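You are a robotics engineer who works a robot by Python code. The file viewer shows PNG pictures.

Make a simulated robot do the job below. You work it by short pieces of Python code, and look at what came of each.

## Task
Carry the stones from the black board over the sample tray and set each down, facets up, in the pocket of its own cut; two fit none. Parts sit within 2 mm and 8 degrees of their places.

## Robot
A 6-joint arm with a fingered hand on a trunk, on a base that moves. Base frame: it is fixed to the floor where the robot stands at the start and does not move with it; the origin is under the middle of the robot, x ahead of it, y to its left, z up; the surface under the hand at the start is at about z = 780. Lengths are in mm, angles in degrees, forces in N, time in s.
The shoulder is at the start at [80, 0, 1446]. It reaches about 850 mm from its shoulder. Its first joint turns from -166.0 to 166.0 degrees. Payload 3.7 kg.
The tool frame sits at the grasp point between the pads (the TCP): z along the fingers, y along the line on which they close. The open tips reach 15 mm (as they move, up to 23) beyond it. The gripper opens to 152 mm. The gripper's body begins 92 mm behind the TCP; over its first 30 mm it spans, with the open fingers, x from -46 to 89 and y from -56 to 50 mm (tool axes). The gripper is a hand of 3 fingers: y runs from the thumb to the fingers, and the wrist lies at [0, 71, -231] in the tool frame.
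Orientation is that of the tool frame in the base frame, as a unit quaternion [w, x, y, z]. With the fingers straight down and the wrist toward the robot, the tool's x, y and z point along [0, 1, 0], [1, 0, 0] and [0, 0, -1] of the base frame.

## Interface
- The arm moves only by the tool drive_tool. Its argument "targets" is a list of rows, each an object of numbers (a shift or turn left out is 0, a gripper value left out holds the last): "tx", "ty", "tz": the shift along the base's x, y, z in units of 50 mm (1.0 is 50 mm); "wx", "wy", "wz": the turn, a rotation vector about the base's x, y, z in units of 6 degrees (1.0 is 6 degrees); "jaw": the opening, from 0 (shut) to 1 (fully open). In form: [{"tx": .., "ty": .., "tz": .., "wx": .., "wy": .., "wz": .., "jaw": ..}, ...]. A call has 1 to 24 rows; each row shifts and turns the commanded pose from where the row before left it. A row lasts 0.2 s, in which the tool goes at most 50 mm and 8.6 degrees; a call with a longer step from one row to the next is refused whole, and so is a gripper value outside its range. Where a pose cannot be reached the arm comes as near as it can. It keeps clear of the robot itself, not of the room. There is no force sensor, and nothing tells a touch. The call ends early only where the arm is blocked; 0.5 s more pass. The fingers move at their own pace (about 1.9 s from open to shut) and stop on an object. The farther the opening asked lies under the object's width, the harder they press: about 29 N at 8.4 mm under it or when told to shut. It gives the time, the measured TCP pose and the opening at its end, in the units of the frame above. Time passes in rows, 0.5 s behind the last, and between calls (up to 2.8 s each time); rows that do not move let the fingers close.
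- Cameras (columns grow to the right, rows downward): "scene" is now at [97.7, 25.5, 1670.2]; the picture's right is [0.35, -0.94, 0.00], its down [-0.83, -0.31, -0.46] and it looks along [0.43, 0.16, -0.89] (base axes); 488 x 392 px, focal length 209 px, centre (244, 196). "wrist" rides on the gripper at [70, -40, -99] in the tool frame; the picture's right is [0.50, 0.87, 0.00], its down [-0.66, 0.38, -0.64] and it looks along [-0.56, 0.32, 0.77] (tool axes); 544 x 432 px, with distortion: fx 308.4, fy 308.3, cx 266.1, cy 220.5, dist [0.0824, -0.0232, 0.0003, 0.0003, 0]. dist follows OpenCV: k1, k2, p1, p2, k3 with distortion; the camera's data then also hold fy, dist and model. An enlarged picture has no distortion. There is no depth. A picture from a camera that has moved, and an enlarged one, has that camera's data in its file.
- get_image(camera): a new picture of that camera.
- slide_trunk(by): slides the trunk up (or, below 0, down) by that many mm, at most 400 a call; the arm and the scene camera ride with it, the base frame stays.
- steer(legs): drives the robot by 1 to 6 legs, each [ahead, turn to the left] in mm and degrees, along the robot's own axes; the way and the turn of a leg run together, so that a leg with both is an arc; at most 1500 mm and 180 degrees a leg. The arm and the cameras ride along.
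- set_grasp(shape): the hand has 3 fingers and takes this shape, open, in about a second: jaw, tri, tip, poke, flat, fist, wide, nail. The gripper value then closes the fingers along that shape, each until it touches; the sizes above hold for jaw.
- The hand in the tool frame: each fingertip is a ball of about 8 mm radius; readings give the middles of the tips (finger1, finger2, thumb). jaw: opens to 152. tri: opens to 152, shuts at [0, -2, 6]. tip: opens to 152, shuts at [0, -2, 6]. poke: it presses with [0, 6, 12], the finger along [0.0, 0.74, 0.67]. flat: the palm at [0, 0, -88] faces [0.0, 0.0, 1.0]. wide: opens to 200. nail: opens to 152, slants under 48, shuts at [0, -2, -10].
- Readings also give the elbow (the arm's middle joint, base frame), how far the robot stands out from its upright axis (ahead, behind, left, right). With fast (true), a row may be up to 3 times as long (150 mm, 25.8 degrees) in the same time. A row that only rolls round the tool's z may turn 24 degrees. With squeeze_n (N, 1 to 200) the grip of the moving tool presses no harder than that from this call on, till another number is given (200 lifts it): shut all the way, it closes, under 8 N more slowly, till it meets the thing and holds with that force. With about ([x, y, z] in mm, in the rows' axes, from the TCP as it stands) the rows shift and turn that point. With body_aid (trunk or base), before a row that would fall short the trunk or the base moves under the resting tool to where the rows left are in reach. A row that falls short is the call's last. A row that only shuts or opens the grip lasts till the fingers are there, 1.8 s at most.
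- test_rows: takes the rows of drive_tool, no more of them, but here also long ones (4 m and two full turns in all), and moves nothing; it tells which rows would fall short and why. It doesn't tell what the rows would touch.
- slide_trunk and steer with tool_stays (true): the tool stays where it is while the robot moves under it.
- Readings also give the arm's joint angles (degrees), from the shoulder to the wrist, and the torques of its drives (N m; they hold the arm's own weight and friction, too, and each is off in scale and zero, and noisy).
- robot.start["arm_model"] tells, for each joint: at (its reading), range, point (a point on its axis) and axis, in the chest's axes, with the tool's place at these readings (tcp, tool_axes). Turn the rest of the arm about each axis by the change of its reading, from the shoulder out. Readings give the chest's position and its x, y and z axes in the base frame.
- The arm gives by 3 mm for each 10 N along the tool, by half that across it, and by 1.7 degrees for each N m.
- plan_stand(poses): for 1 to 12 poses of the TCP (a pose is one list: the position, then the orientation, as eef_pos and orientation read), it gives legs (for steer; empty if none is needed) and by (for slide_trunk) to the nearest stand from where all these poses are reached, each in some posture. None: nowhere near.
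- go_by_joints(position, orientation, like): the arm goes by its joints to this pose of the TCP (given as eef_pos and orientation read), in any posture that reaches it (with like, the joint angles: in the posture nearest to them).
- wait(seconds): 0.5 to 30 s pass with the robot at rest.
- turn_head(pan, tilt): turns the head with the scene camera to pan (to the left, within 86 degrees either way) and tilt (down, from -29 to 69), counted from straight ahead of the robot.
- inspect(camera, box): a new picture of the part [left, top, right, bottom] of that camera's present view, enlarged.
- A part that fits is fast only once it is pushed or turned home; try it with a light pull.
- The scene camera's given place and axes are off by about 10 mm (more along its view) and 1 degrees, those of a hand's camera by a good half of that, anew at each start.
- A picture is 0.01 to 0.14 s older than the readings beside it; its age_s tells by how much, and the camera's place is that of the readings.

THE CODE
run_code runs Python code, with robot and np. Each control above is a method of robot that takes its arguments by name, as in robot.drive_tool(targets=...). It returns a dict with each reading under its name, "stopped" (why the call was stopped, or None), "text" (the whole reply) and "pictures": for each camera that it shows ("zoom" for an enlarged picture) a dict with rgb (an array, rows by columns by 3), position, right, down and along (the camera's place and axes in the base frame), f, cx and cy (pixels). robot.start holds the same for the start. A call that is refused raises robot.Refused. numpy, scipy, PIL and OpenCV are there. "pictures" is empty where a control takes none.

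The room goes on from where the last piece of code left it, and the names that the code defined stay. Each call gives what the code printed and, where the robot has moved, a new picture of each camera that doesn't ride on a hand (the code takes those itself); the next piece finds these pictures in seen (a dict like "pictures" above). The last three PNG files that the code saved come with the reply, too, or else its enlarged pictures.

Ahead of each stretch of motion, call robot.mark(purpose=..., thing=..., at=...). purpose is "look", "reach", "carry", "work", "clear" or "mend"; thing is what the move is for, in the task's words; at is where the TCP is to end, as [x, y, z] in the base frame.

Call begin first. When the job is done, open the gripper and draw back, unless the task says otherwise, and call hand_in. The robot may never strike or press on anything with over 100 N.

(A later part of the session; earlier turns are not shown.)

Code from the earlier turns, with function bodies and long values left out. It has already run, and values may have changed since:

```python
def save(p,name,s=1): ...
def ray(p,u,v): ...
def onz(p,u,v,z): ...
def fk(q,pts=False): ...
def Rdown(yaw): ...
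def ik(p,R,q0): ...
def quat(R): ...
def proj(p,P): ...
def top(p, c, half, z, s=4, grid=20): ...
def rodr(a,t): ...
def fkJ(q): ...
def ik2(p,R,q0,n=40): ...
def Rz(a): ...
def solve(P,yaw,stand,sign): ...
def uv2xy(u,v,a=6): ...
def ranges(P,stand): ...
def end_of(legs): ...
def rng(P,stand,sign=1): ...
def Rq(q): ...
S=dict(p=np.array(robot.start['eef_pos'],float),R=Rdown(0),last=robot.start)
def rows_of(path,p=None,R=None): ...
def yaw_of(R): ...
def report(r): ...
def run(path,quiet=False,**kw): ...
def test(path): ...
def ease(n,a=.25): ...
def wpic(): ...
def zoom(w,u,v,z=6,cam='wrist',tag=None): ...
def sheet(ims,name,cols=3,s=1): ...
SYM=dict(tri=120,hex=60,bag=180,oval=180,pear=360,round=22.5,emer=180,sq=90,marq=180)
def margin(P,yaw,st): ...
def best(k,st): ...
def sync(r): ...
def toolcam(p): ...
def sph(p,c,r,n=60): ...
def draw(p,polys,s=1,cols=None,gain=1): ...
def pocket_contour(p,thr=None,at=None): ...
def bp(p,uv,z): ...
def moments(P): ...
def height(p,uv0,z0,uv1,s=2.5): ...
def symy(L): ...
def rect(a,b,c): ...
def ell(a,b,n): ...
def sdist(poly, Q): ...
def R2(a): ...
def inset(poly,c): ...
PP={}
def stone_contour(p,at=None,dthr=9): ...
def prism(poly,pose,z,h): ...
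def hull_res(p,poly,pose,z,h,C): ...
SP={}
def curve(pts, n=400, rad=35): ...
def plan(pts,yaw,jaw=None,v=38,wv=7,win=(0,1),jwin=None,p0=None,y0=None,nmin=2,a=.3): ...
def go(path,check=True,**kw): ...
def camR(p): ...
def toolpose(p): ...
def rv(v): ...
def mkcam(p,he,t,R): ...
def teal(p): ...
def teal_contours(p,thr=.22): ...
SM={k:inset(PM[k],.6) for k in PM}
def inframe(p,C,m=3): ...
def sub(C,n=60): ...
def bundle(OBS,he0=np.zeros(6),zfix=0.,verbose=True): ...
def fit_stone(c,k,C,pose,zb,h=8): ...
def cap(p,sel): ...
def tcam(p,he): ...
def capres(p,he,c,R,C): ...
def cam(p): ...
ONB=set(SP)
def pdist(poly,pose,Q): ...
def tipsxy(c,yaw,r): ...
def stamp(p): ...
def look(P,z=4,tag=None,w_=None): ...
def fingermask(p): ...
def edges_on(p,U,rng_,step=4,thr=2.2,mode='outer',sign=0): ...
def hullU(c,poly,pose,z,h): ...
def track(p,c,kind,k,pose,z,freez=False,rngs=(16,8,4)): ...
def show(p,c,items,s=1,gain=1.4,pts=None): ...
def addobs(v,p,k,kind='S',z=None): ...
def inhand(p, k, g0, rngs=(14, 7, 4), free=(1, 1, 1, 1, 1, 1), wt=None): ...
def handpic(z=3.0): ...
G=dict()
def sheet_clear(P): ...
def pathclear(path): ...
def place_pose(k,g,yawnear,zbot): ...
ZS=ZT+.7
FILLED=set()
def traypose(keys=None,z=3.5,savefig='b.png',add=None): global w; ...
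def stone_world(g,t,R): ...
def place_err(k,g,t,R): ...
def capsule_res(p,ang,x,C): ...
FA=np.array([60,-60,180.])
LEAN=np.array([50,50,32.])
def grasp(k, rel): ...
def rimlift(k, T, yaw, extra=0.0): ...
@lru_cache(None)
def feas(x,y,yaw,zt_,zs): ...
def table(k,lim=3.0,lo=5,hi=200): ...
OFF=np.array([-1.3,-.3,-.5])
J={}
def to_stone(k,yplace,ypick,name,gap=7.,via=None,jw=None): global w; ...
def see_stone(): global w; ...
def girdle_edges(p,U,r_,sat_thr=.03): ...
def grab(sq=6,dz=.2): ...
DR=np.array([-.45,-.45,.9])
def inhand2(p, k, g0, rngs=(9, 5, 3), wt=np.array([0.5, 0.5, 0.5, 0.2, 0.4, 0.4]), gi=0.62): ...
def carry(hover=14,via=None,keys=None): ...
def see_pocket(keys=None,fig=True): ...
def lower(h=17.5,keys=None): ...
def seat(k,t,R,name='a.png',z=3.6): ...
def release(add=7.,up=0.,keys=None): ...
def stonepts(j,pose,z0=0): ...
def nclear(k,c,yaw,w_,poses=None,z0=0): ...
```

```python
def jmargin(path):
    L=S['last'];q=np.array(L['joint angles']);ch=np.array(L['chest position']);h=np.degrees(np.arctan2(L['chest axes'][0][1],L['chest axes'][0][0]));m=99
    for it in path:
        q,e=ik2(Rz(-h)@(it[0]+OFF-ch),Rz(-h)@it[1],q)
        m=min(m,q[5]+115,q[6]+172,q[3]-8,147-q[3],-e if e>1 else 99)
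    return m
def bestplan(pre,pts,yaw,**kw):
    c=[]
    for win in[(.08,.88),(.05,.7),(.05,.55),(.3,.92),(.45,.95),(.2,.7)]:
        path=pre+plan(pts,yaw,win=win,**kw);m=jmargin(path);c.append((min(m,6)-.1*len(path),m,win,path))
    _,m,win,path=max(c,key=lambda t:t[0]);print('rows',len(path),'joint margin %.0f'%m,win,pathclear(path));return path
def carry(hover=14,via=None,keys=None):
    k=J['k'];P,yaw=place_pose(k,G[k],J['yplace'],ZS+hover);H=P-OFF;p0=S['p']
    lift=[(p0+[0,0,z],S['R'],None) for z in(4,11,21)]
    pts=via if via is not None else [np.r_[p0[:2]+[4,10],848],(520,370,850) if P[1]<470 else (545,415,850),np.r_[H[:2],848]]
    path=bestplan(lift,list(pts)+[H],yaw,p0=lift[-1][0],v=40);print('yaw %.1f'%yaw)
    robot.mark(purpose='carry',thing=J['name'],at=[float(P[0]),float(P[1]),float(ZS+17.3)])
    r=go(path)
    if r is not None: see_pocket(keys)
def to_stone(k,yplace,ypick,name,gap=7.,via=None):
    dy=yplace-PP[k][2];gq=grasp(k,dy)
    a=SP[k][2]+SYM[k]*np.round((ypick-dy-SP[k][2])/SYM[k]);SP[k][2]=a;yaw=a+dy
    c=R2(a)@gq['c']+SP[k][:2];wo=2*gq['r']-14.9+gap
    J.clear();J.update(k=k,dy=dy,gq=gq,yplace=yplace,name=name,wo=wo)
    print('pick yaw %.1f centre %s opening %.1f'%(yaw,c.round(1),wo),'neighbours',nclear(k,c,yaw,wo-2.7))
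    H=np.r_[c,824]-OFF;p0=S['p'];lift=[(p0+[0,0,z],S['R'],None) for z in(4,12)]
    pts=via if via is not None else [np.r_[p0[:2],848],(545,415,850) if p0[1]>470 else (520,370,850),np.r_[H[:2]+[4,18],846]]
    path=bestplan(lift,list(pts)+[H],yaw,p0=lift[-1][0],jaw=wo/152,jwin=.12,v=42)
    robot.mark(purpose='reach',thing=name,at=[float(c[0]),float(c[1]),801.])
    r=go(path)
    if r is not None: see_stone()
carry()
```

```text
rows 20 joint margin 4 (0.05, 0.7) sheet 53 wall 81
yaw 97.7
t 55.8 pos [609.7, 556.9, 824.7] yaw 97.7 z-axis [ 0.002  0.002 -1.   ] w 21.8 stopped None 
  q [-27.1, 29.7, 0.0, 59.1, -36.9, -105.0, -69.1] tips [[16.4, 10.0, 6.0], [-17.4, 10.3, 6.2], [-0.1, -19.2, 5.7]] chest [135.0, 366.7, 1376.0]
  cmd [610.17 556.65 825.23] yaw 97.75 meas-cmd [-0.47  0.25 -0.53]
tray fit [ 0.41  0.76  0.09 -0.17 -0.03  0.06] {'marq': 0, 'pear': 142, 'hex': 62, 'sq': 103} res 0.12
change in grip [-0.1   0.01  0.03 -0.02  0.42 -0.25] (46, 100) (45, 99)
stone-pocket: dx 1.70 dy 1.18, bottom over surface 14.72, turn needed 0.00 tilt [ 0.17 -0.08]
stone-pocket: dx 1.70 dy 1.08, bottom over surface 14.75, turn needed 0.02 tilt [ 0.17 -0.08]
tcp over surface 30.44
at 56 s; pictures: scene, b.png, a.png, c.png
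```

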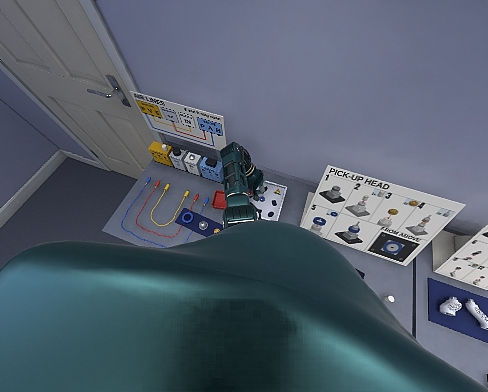

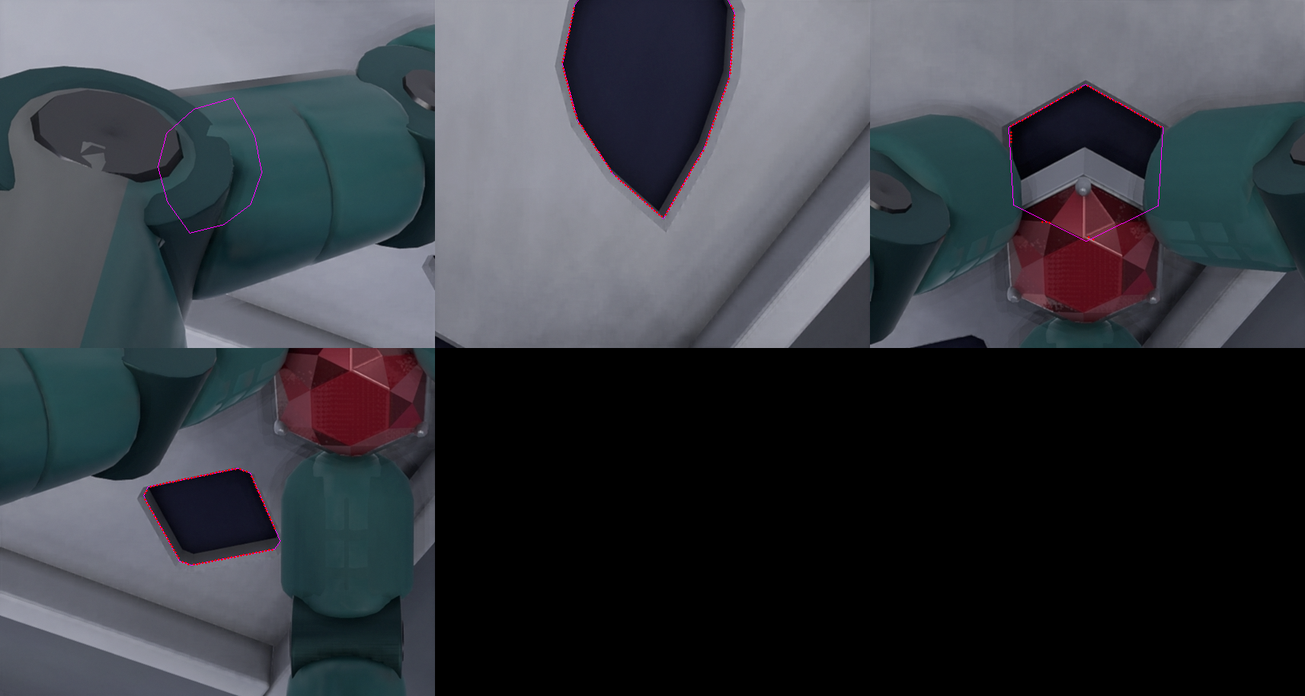

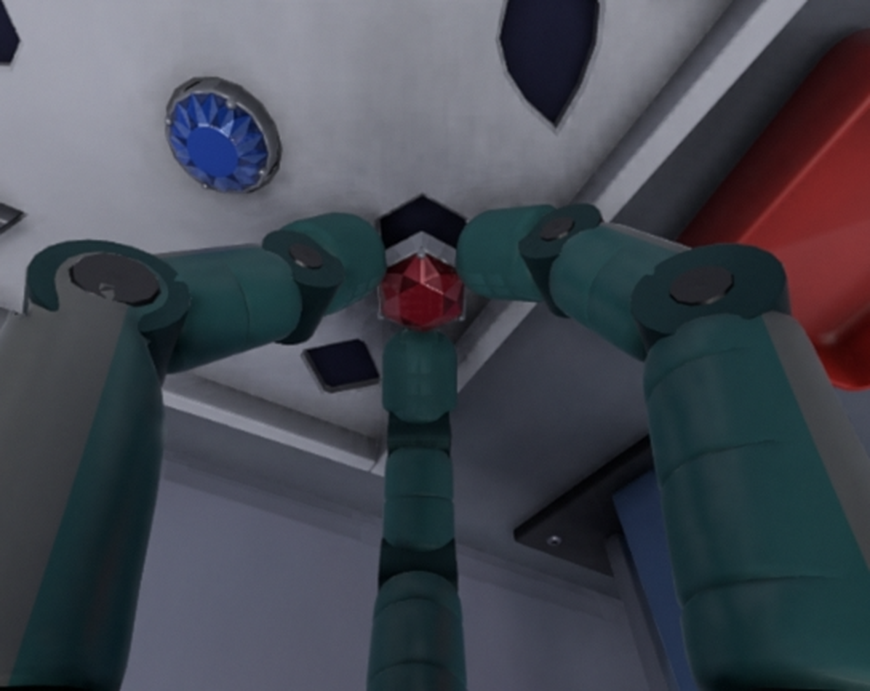

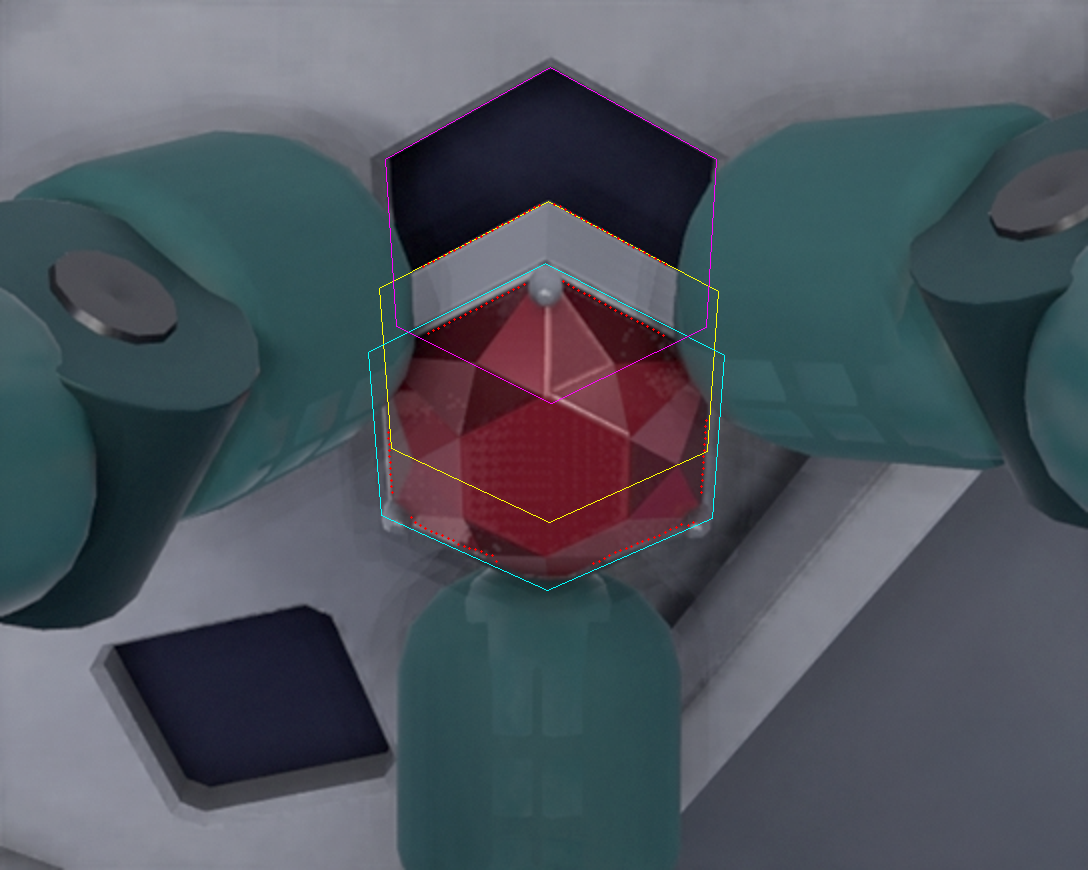

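```python
J['e']=(J['e'][0]+[-.3,0],)+J['e'][1:]
lower(17.3)
```

```text
t 56.9 pos [607.0, 554.5, 812.4] yaw 97.7 z-axis [ 0.002  0.002 -1.   ] w 21.8 stopped None 
  q [-27.1, 29.5, 0.0, 56.6, -36.5, -102.9, -67.5] tips [[16.4, 10.0, 6.0], [-17.4, 10.3, 6.2], [-0.1, -19.2, 5.7]] chest [135.0, 366.7, 1376.0]
  cmd [608.17 555.57 812.1 ] yaw 97.77 meas-cmd [-1.17 -1.07  0.3 ]
[-0.68, 11.53, 0.09, 3.81, -0.52, -0.21, 0.01]
tray fit [ 0.4   0.72 -0.02 -0.15 -0.    0.06] {'marq': 0, 'pear': 186, 'hex': 45, 'sq': 107} res 0.14
change in grip [-0.06 -0.11 -0.14  0.    0.49 -0.37] (46, 100) (45, 98)
stone-pocket: dx -1.20 dy -0.44, bottom over surface 1.77, turn needed 0.01 tilt [ 0.15 -0.07]
stone-pocket: dx -1.08 dy -0.48, bottom over surface 1.63, turn needed 0.01 tilt [ 0.15 -0.07]
tcp over surface 17.48
at 57 s; pictures: scene, c.png
```

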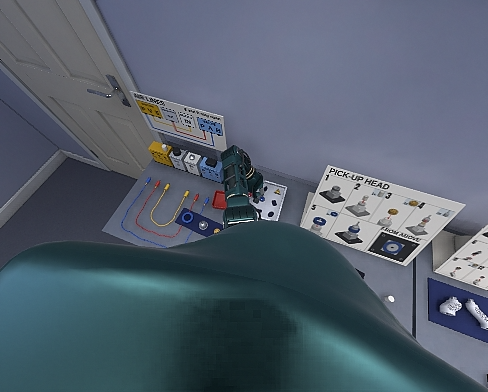

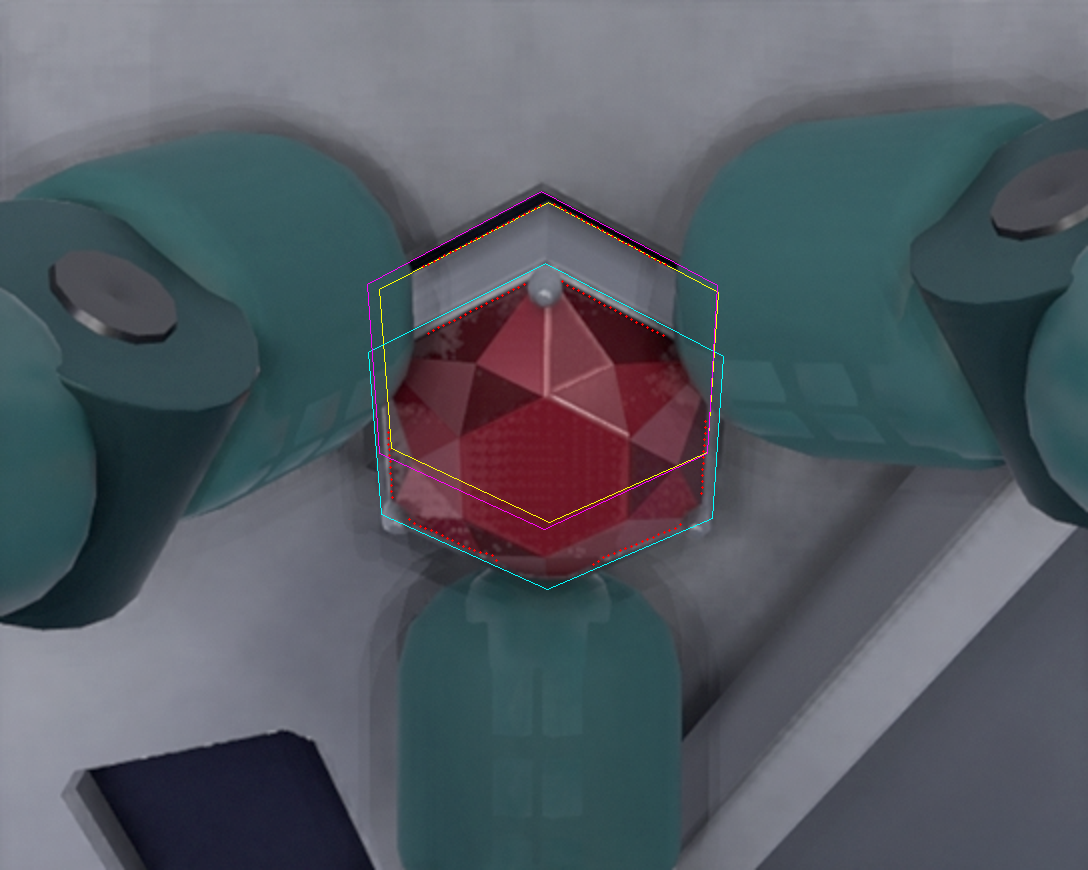

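```python
def nudge(gain=.8,dz=0.,keys=None):
    dxy,hz,da=J['e'];P=S['p']+np.r_[dxy*gain,dz]
    r=go([(P,Rdown(S['yaw']+da),None)],check=False);print(r['joint torques']);see_pocket(keys,fig=False)
nudge()
```

```text
t 57.3 pos [607.2, 556.3, 812.2] yaw 97.7 z-axis [ 0.002  0.002 -1.   ] w 21.6 stopped None 
  q [-27.1, 29.7, 0.0, 56.2, -36.5, -102.7, -67.4] tips [[16.4, 10.0, 6.0], [-17.4, 10.3, 6.2], [-0.1, -19.2, 5.7]] chest [134.9, 366.6, 1376.0]
  cmd [609.03 555.95 812.1 ] yaw 97.78 meas-cmd [-1.83  0.35  0.1 ]
[-0.68, 12.15, 0.1, 3.46, -0.54, -0.15, 0.05]
tray fit [ 0.45  0.43  0.27 -0.19 -0.09  0.05] {'marq': 2, 'pear': 182, 'hex': 45, 'sq': 107} res 0.16
change in grip [-0.09 -0.06  0.13 -0.06  1.02 -0.03] (46, 100) (45, 93)
stone-pocket: dx -0.60 dy -0.03, bottom over surface 1.82, turn needed 0.00 tilt [ 0.14 -0.07]
stone-pocket: dx -0.53 dy -0.12, bottom over surface 1.94, turn needed 0.07 tilt [ 0.14 -0.07]
tcp over surface 17.53
at 57 s; pictures: scene, c.png
```

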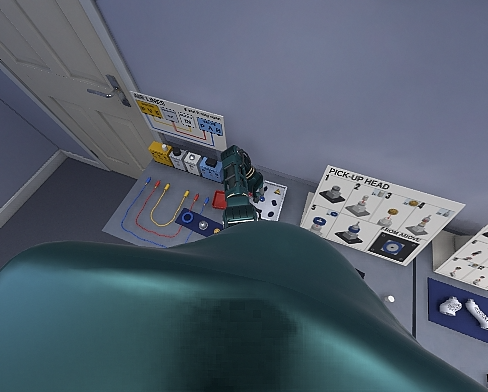

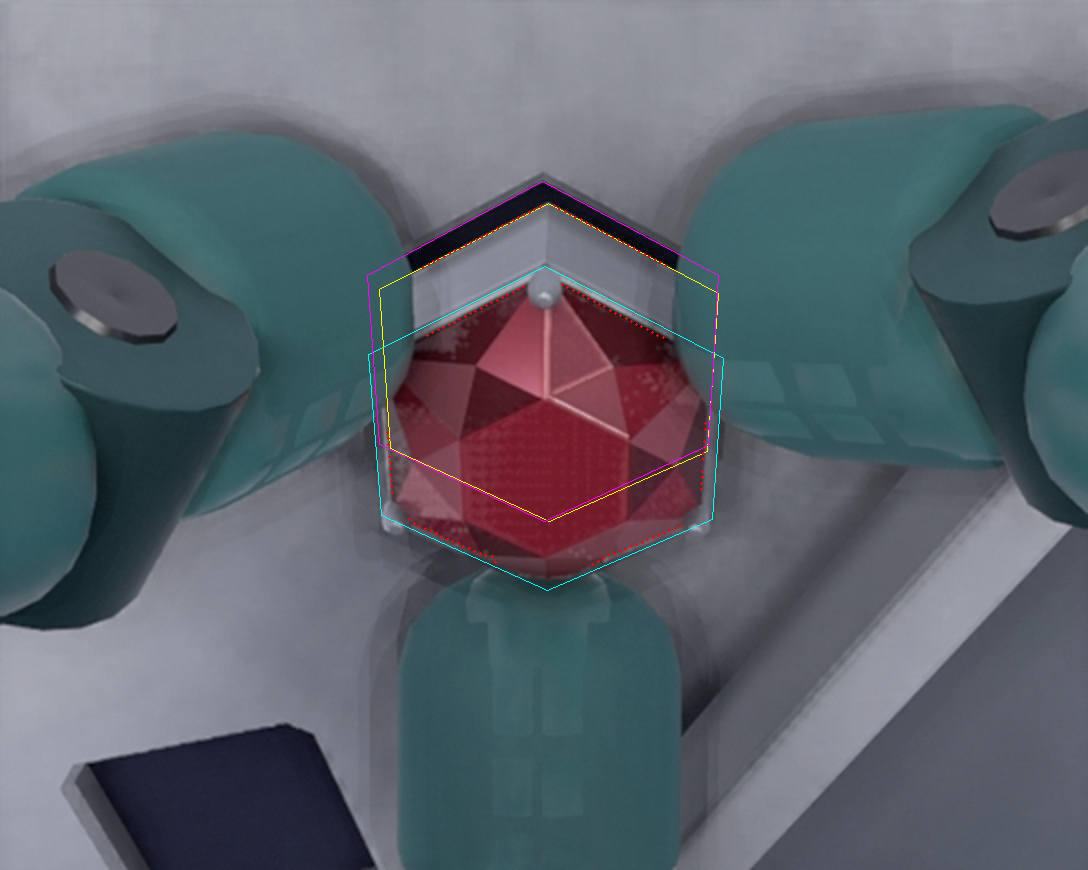

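```python
release(7.5,1.0)
```

```text
t 59.0 pos [608.0, 556.7, 813.2] yaw 97.7 z-axis [ 0.002  0.002 -1.   ] w 28.8 stopped None 
  q [-27.1, 29.6, 0.0, 56.6, -36.5, -102.9, -67.5] tips [[19.8, 12.4, 6.0], [-19.5, 11.9, 6.0], [0.2, -22.7, 6.1]] chest [135.0, 366.7, 1376.0]
  cmd [609.03 555.95 813.1 ] yaw 97.78 meas-cmd [-1.03  0.75  0.1 ]
[-0.78, 12.01, 0.11, 3.43, -0.57, -0.23, -0.01]
tray fit [ 0.12  0.55  0.35 -0.1  -0.09  0.01] {'marq': 0, 'pear': 177, 'sq': 107} res 0.14
tcp over surface 18.51
at 59 s; pictures: scene, a.png
```

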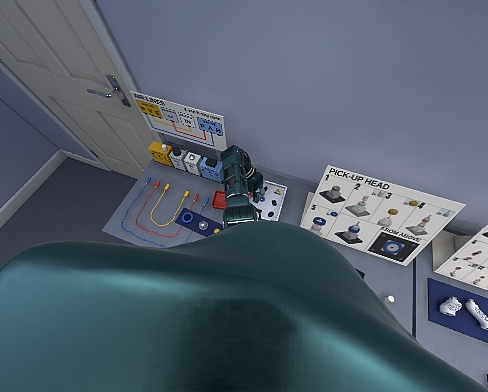

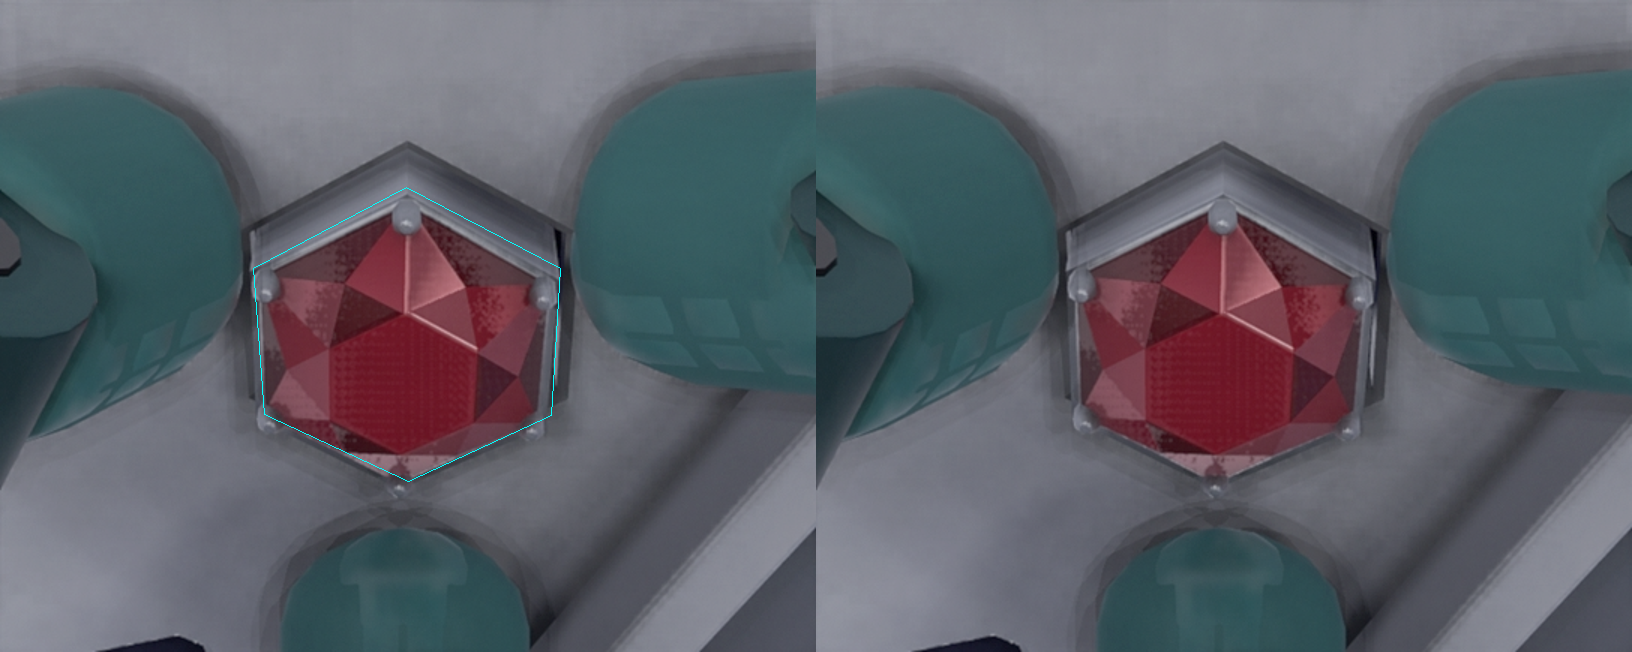

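```python
table('sq',2.5,100,125)
to_stone('sq',111,58,'square stone',via=[np.r_[S['p'][:2],848],(540,410,848),(492,235,844)])
```

```text
== sq stone [ 4.851e+02  2.132e+02 -2.000e-01] pocket [663.7 563.3  52.9]
108 L1.4/3.5 mu0.15 sk[19  5  0] r20.7 c[-1.4  0.4] 1340 1376 [(55, 1340), (-35, 1470)]
113 L0.3/2.4 mu0.05 sk[11  0  6] r20.8 c[-1.5  0.7] 1340 1376 [(60, 1340), (-30, 1470)]
pick yaw 57.9 centre [483.5 213.8] opening 33.6 neighbours {'loz': 27.9, 'pent': 16.2}
rows 17 joint margin 3 (0.45, 0.95) sheet 39 wall 82
t 62.8 pos [483.5, 214.2, 824.7] yaw 57.4 z-axis [ 0.001  0.004 -1.   ] w 32.2 stopped None 
  q [24.3, 4.1, 0.0, 97.4, -40.7, -108.0, -86.5] tips [[22.3, 11.8, 5.7], [-22.6, 12.7, 6.8], [0.2, -25.4, 6.1]] chest [134.9, 366.5, 1376.0]
  cmd [484.85 214.13 824.5 ] yaw 57.86 meas-cmd [-1.35  0.07  0.2 ]
stone [4.8630e+02 2.1318e+02 3.7000e-01 7.8473e+02] moved [ 1.2 -0.   0.6] 120 0.15 step [  1.03   0.21 -23.17] turn 1.08
at 63 s; pictures: scene, a.png, b.png
```

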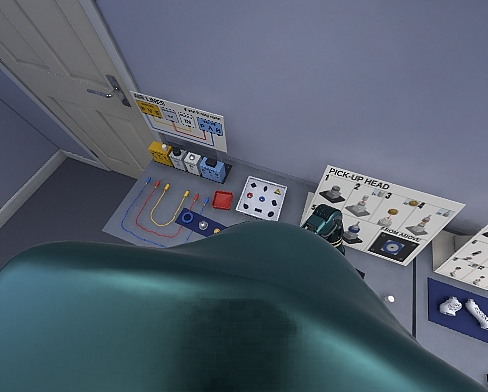

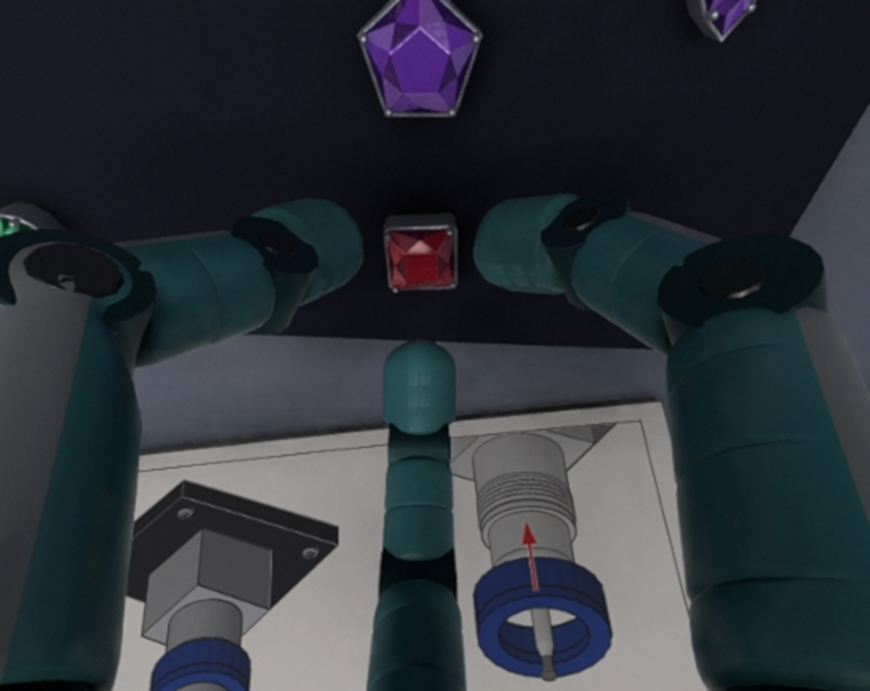

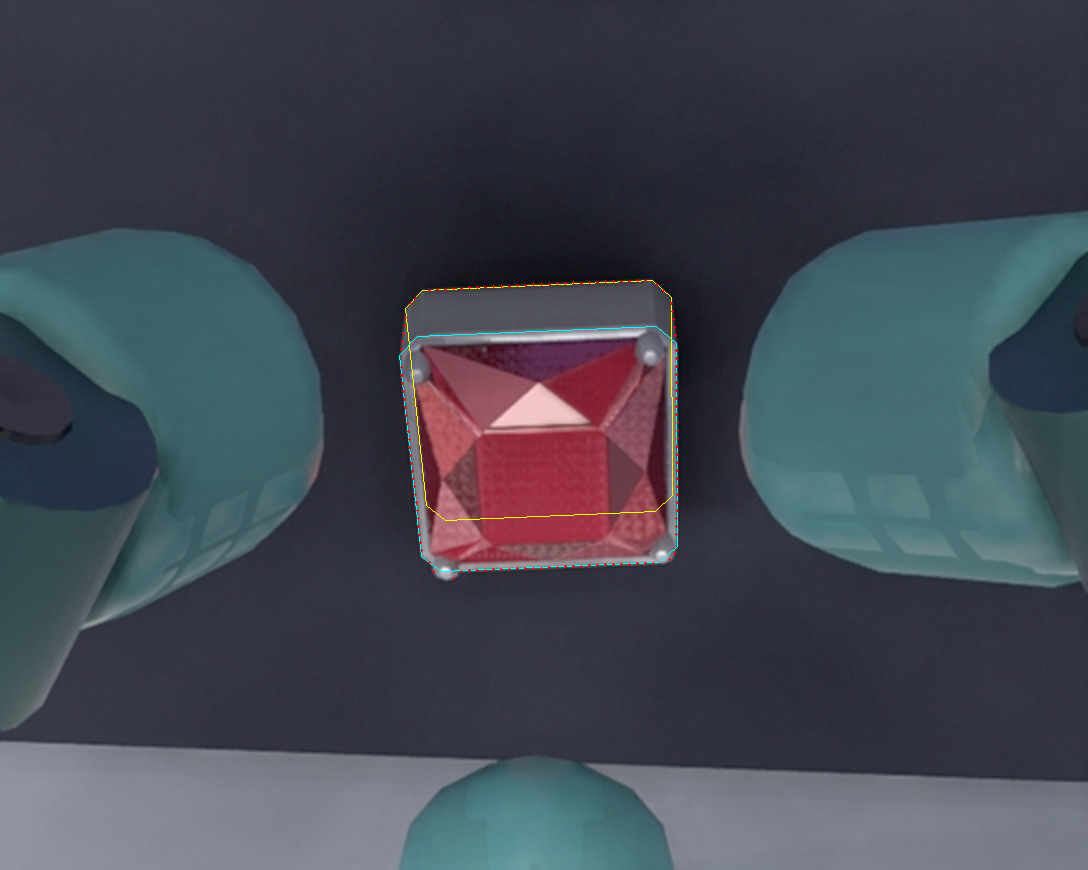

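```python
def retarget(yplace):
    k=J['k'];J['yplace']=yplace;J['dy']=yplace-PP[k][2];J['gq']=grasp(k,J['dy']);see_stone()
retarget(112.9)
grab()
```

```text
stone [4.8630e+02 2.1318e+02 3.7000e-01 7.8473e+02] moved [ 1.2 -0.   0.6] 120 0.14 step [  0.99   0.32 -23.17] turn 2.97
t 65.2 pos [484.4, 214.2, 802.7] yaw 60.7 z-axis [-0.001  0.004 -1.   ] w 21.3 stopped None 
  q [24.1, 3.6, 0.0, 93.1, -40.0, -102.4, -85.6] tips [[15.9, 8.8, 7.0], [-15.6, 9.3, 5.3], [0.7, -18.2, 5.6]] chest [134.9, 366.6, 1376.0]
  cmd [485.84 214.45 801.53] yaw 60.84 meas-cmd [-1.44 -0.25  1.17]
[-0.76, 6.56, 0.07, 3.96, -0.6, -0.09, -0.02]
planned [  0.15  -1.7  -16.2  -60.     0.     0.  ] 
held    [  0.17  -1.35 -16.48 -60.9   -0.44   0.16] 88 0.08
at 65 s; pictures: scene, b.png, a.png
```

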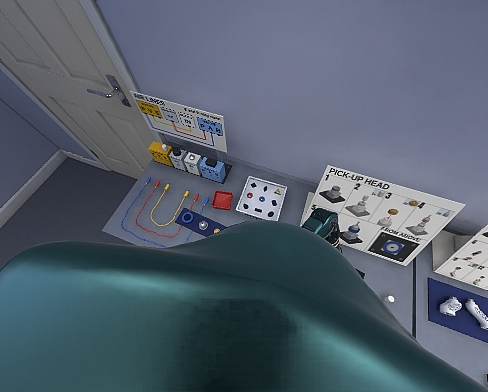

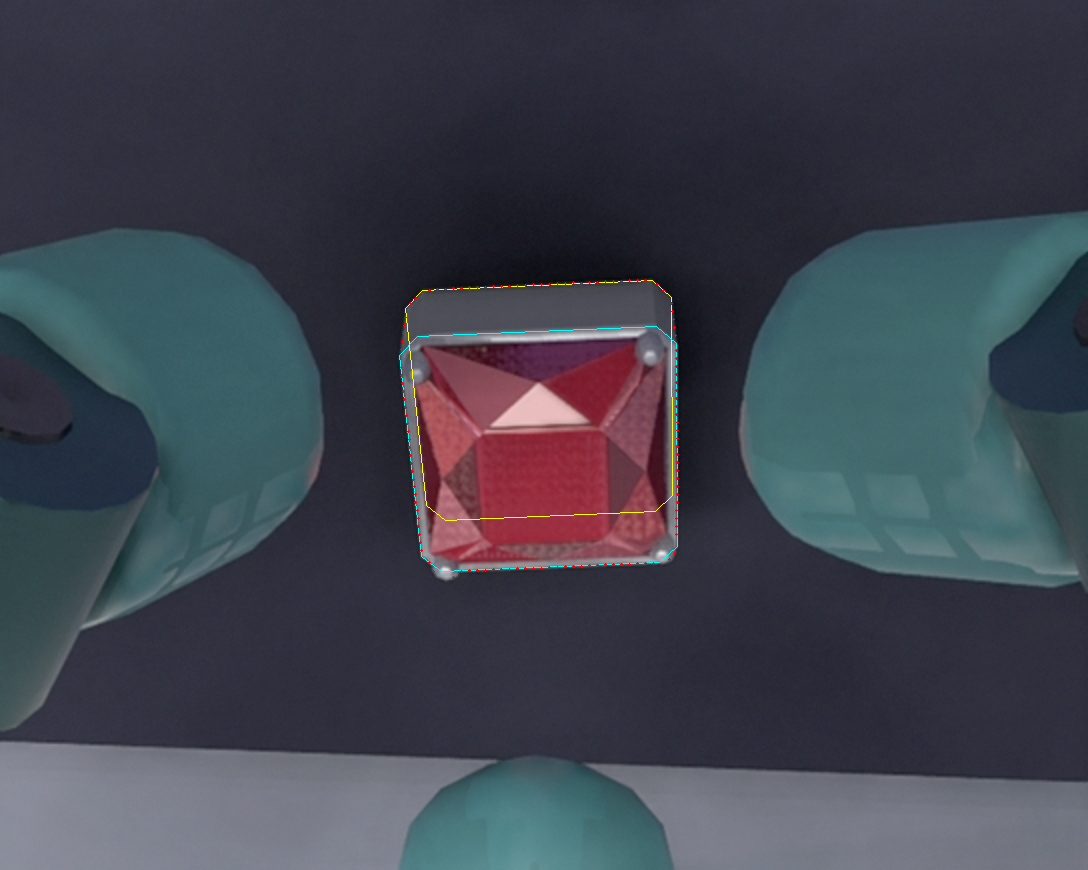

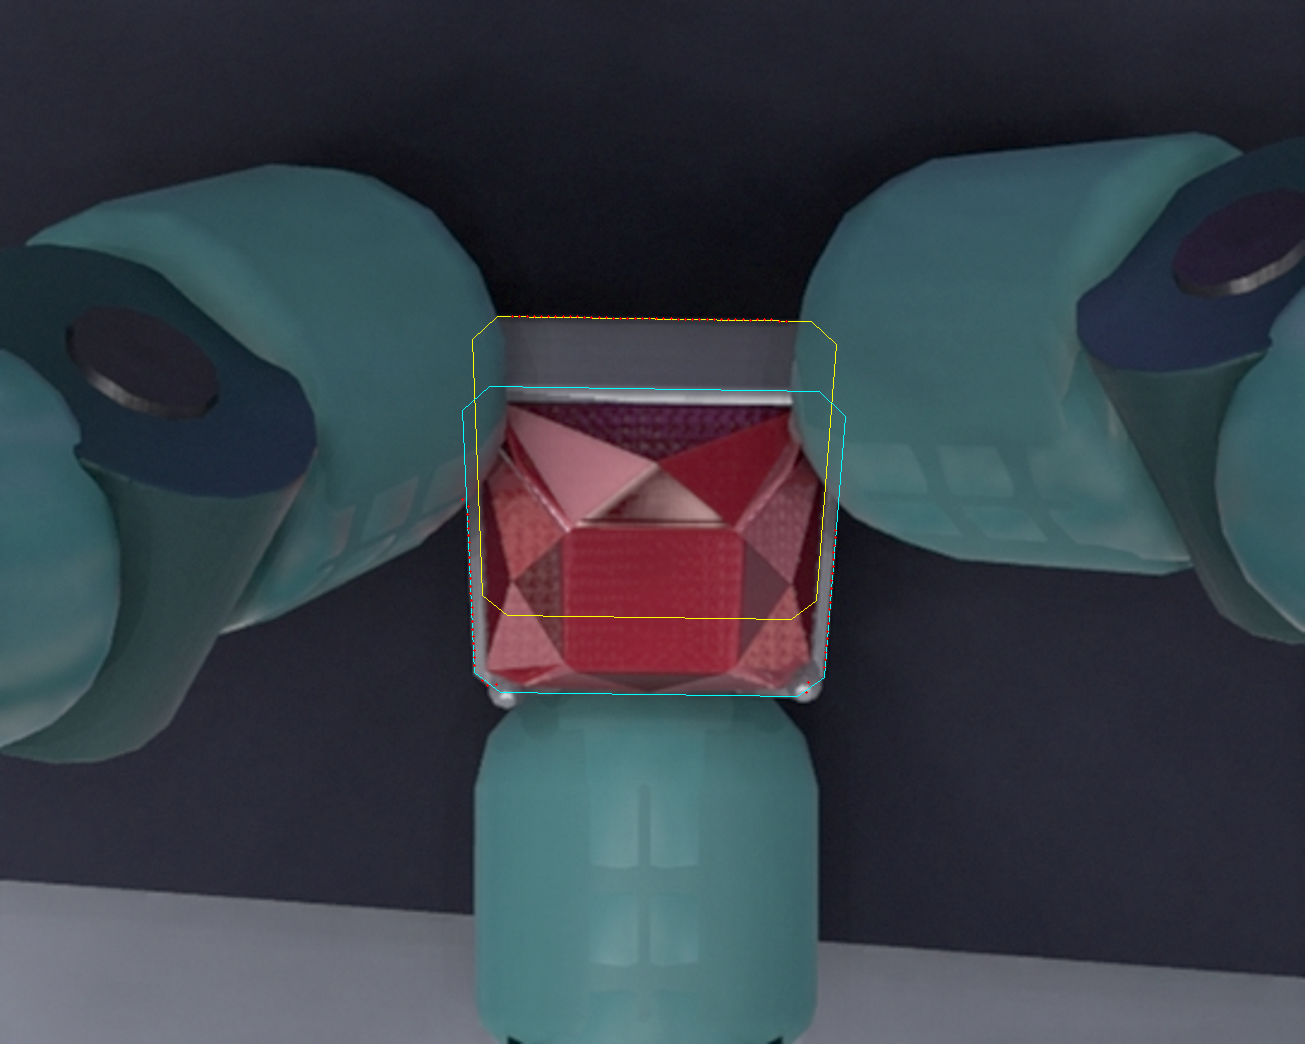

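```python
OFF=np.array([-.7,.5,-.1])
carry(hover=15,via=[np.r_[S['p'][:2]+[4,10],846],(545,400,848),(662,560,846)])
```

```text
rows 23 joint margin 5 (0.05, 0.55) sheet 37 wall 36
yaw 113.8
t 70.3 pos [661.7, 563.1, 827.5] yaw 113.3 z-axis [ 0.    -0.002 -1.   ] w 20.9 stopped None 
  q [-25.0, 37.4, 0.0, 45.3, -39.6, -89.3, -79.5] tips [[15.9, 8.8, 7.0], [-15.6, 9.3, 5.3], [0.7, -18.2, 5.6]] chest [135.1, 366.7, 1376.0]
  cmd [663.29 562.1  826.6 ] yaw 113.80 meas-cmd [-1.59  1.    0.9 ]
tray fit [ 0.55  1.01 -0.13 -0.01  0.04  0.08] {'marq': 168, 'sq': 50} res 0.08
change in grip [-0.29  0.06 -0.06  0.37  0.64 -1.16] (39, 117) (39, 110)
stone-pocket: dx 0.36 dy 0.95, bottom over surface 15.69, turn needed 0.33 tilt [-0.02 -0.09]
stone-pocket: dx 0.42 dy 0.67, bottom over surface 15.62, turn needed -0.04 tilt [-0.02 -0.09]
tcp over surface 32.17
at 70 s; pictures: scene, b.png, a.png, c.png
```

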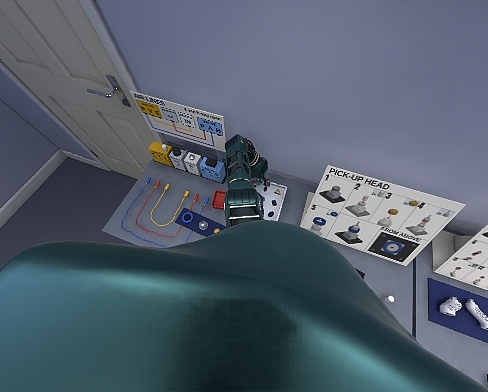

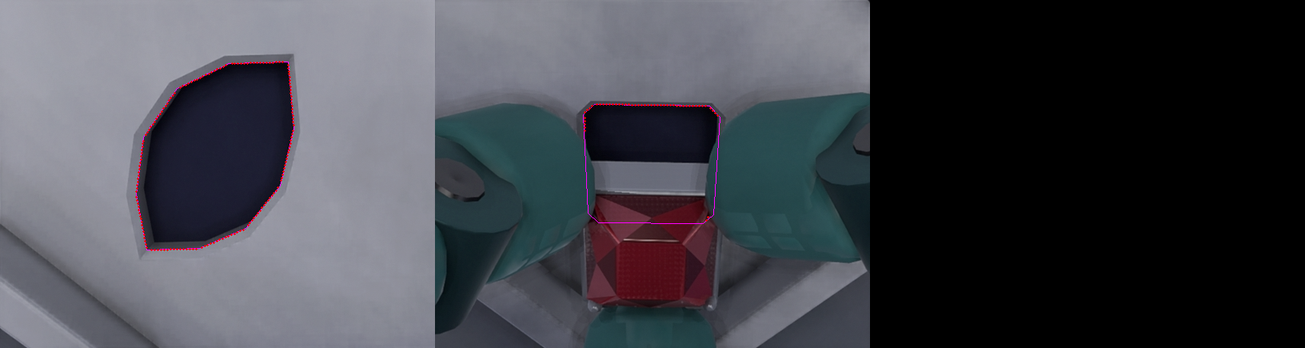

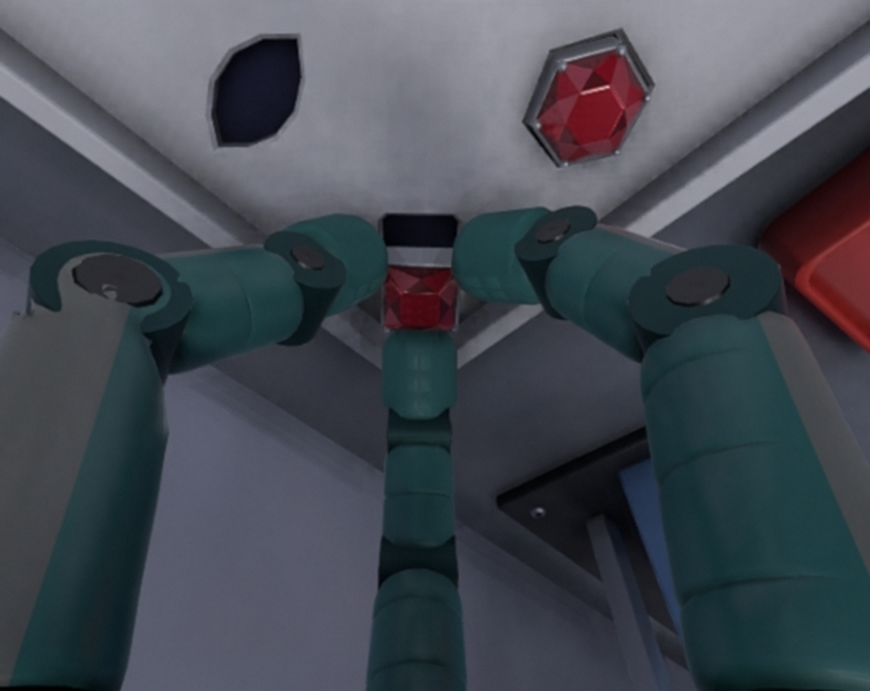

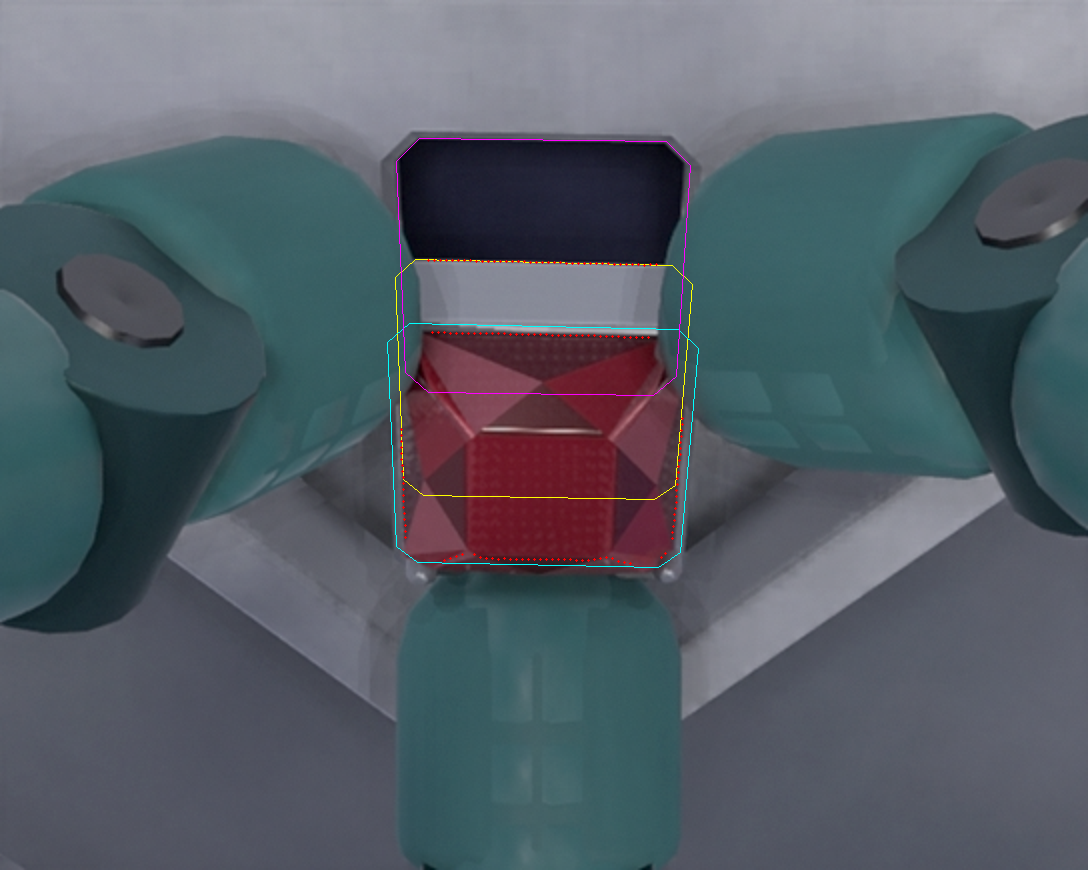

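```python
J['e']=(np.array([-.3,-.65]),)+J['e'][1:]
lower(17.9)
```

```text
t 71.6 pos [662.2, 561.9, 812.5] yaw 113.3 z-axis [ 0.    -0.002 -1.   ] w 20.8 stopped None 
  q [-25.0, 38.7, 0.0, 39.5, -39.8, -85.8, -76.6] tips [[15.9, 8.8, 7.0], [-15.6, 9.3, 5.3], [0.7, -18.2, 5.6]] chest [135.0, 366.7, 1376.0]
  cmd [662.99 561.45 812.33] yaw 113.76 meas-cmd [-0.79  0.45  0.17]
[-0.76, 13.34, 0.09, 3.97, -0.61, -0.22, -0.02]
tray fit [ 0.08  1.14 -0.13 -0.09  0.37  0.08] {'marq': 182, 'sq': 46} res 0.16
change in grip [-0.21 -0.06 -0.35  0.45  0.39 -1.19] (39, 117) (38, 105)
stone-pocket: dx -0.41 dy 0.52, bottom over surface 1.03, turn needed 0.27 tilt [-0.32 -0.18]
stone-pocket: dx -0.28 dy 0.35, bottom over surface 0.67, turn needed -0.18 tilt [-0.32 -0.18]
tcp over surface 17.51
at 72 s; pictures: scene, c.png
```

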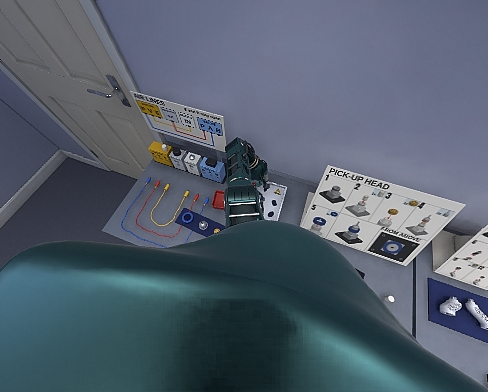

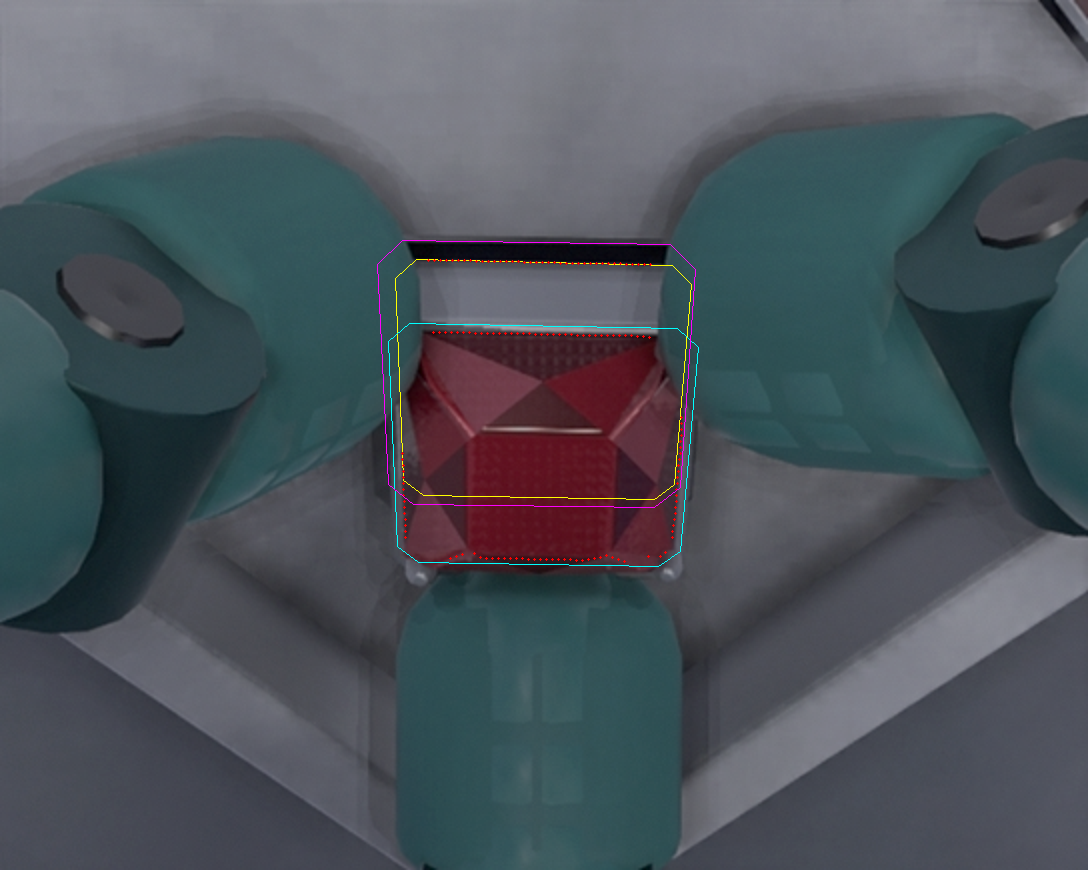

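```python
def release(add=7.,up=0.,keys=None,sim=False):
    k=J['k'];robot.mark(purpose='clear',thing=J['name'],at=[float(PP[k][0]),float(PP[k][1]),845.])
    P=S['p'].copy();Rr=S['R'];wo=S['last']['grip_width']+add
    r=go([(P+[0,0,up*.25*sim],Rr,wo/152),(P+[0,0,up*.6],Rr,None),(P+[0,0,up],Rr,None)],check=False);print(r['joint torques'])
    FILLED.add(k);ONB.discard(k)
    t,R=traypose(keys=keys,savefig=None);print('tcp over surface %.2f'%(t[2]-ZS));seat(k,t,R)
release(6.5,3.0,sim=True)
```

```text
t 73.0 pos [661.6, 562.7, 816.2] yaw 113.3 z-axis [ 0.    -0.002 -1.   ] w 26.1 stopped None 
  q [-25.1, 38.4, 0.0, 40.8, -39.7, -86.6, -77.2] tips [[18.3, 11.5, 6.6], [-19.2, 11.3, 5.7], [-0.4, -22.1, 5.4]] chest [135.0, 366.7, 1376.0]
  cmd [662.99 561.45 815.33] yaw 113.76 meas-cmd [-1.39  1.25  0.87]
[-0.75, 13.16, 0.15, 3.6, -0.59, -0.19, -0.05]
tray fit [ 1.12  0.97 -0.31  0.    0.14  0.04] {'marq': 180} res 0.07
tcp over surface 20.47
at 73 s; pictures: scene, a.png
```

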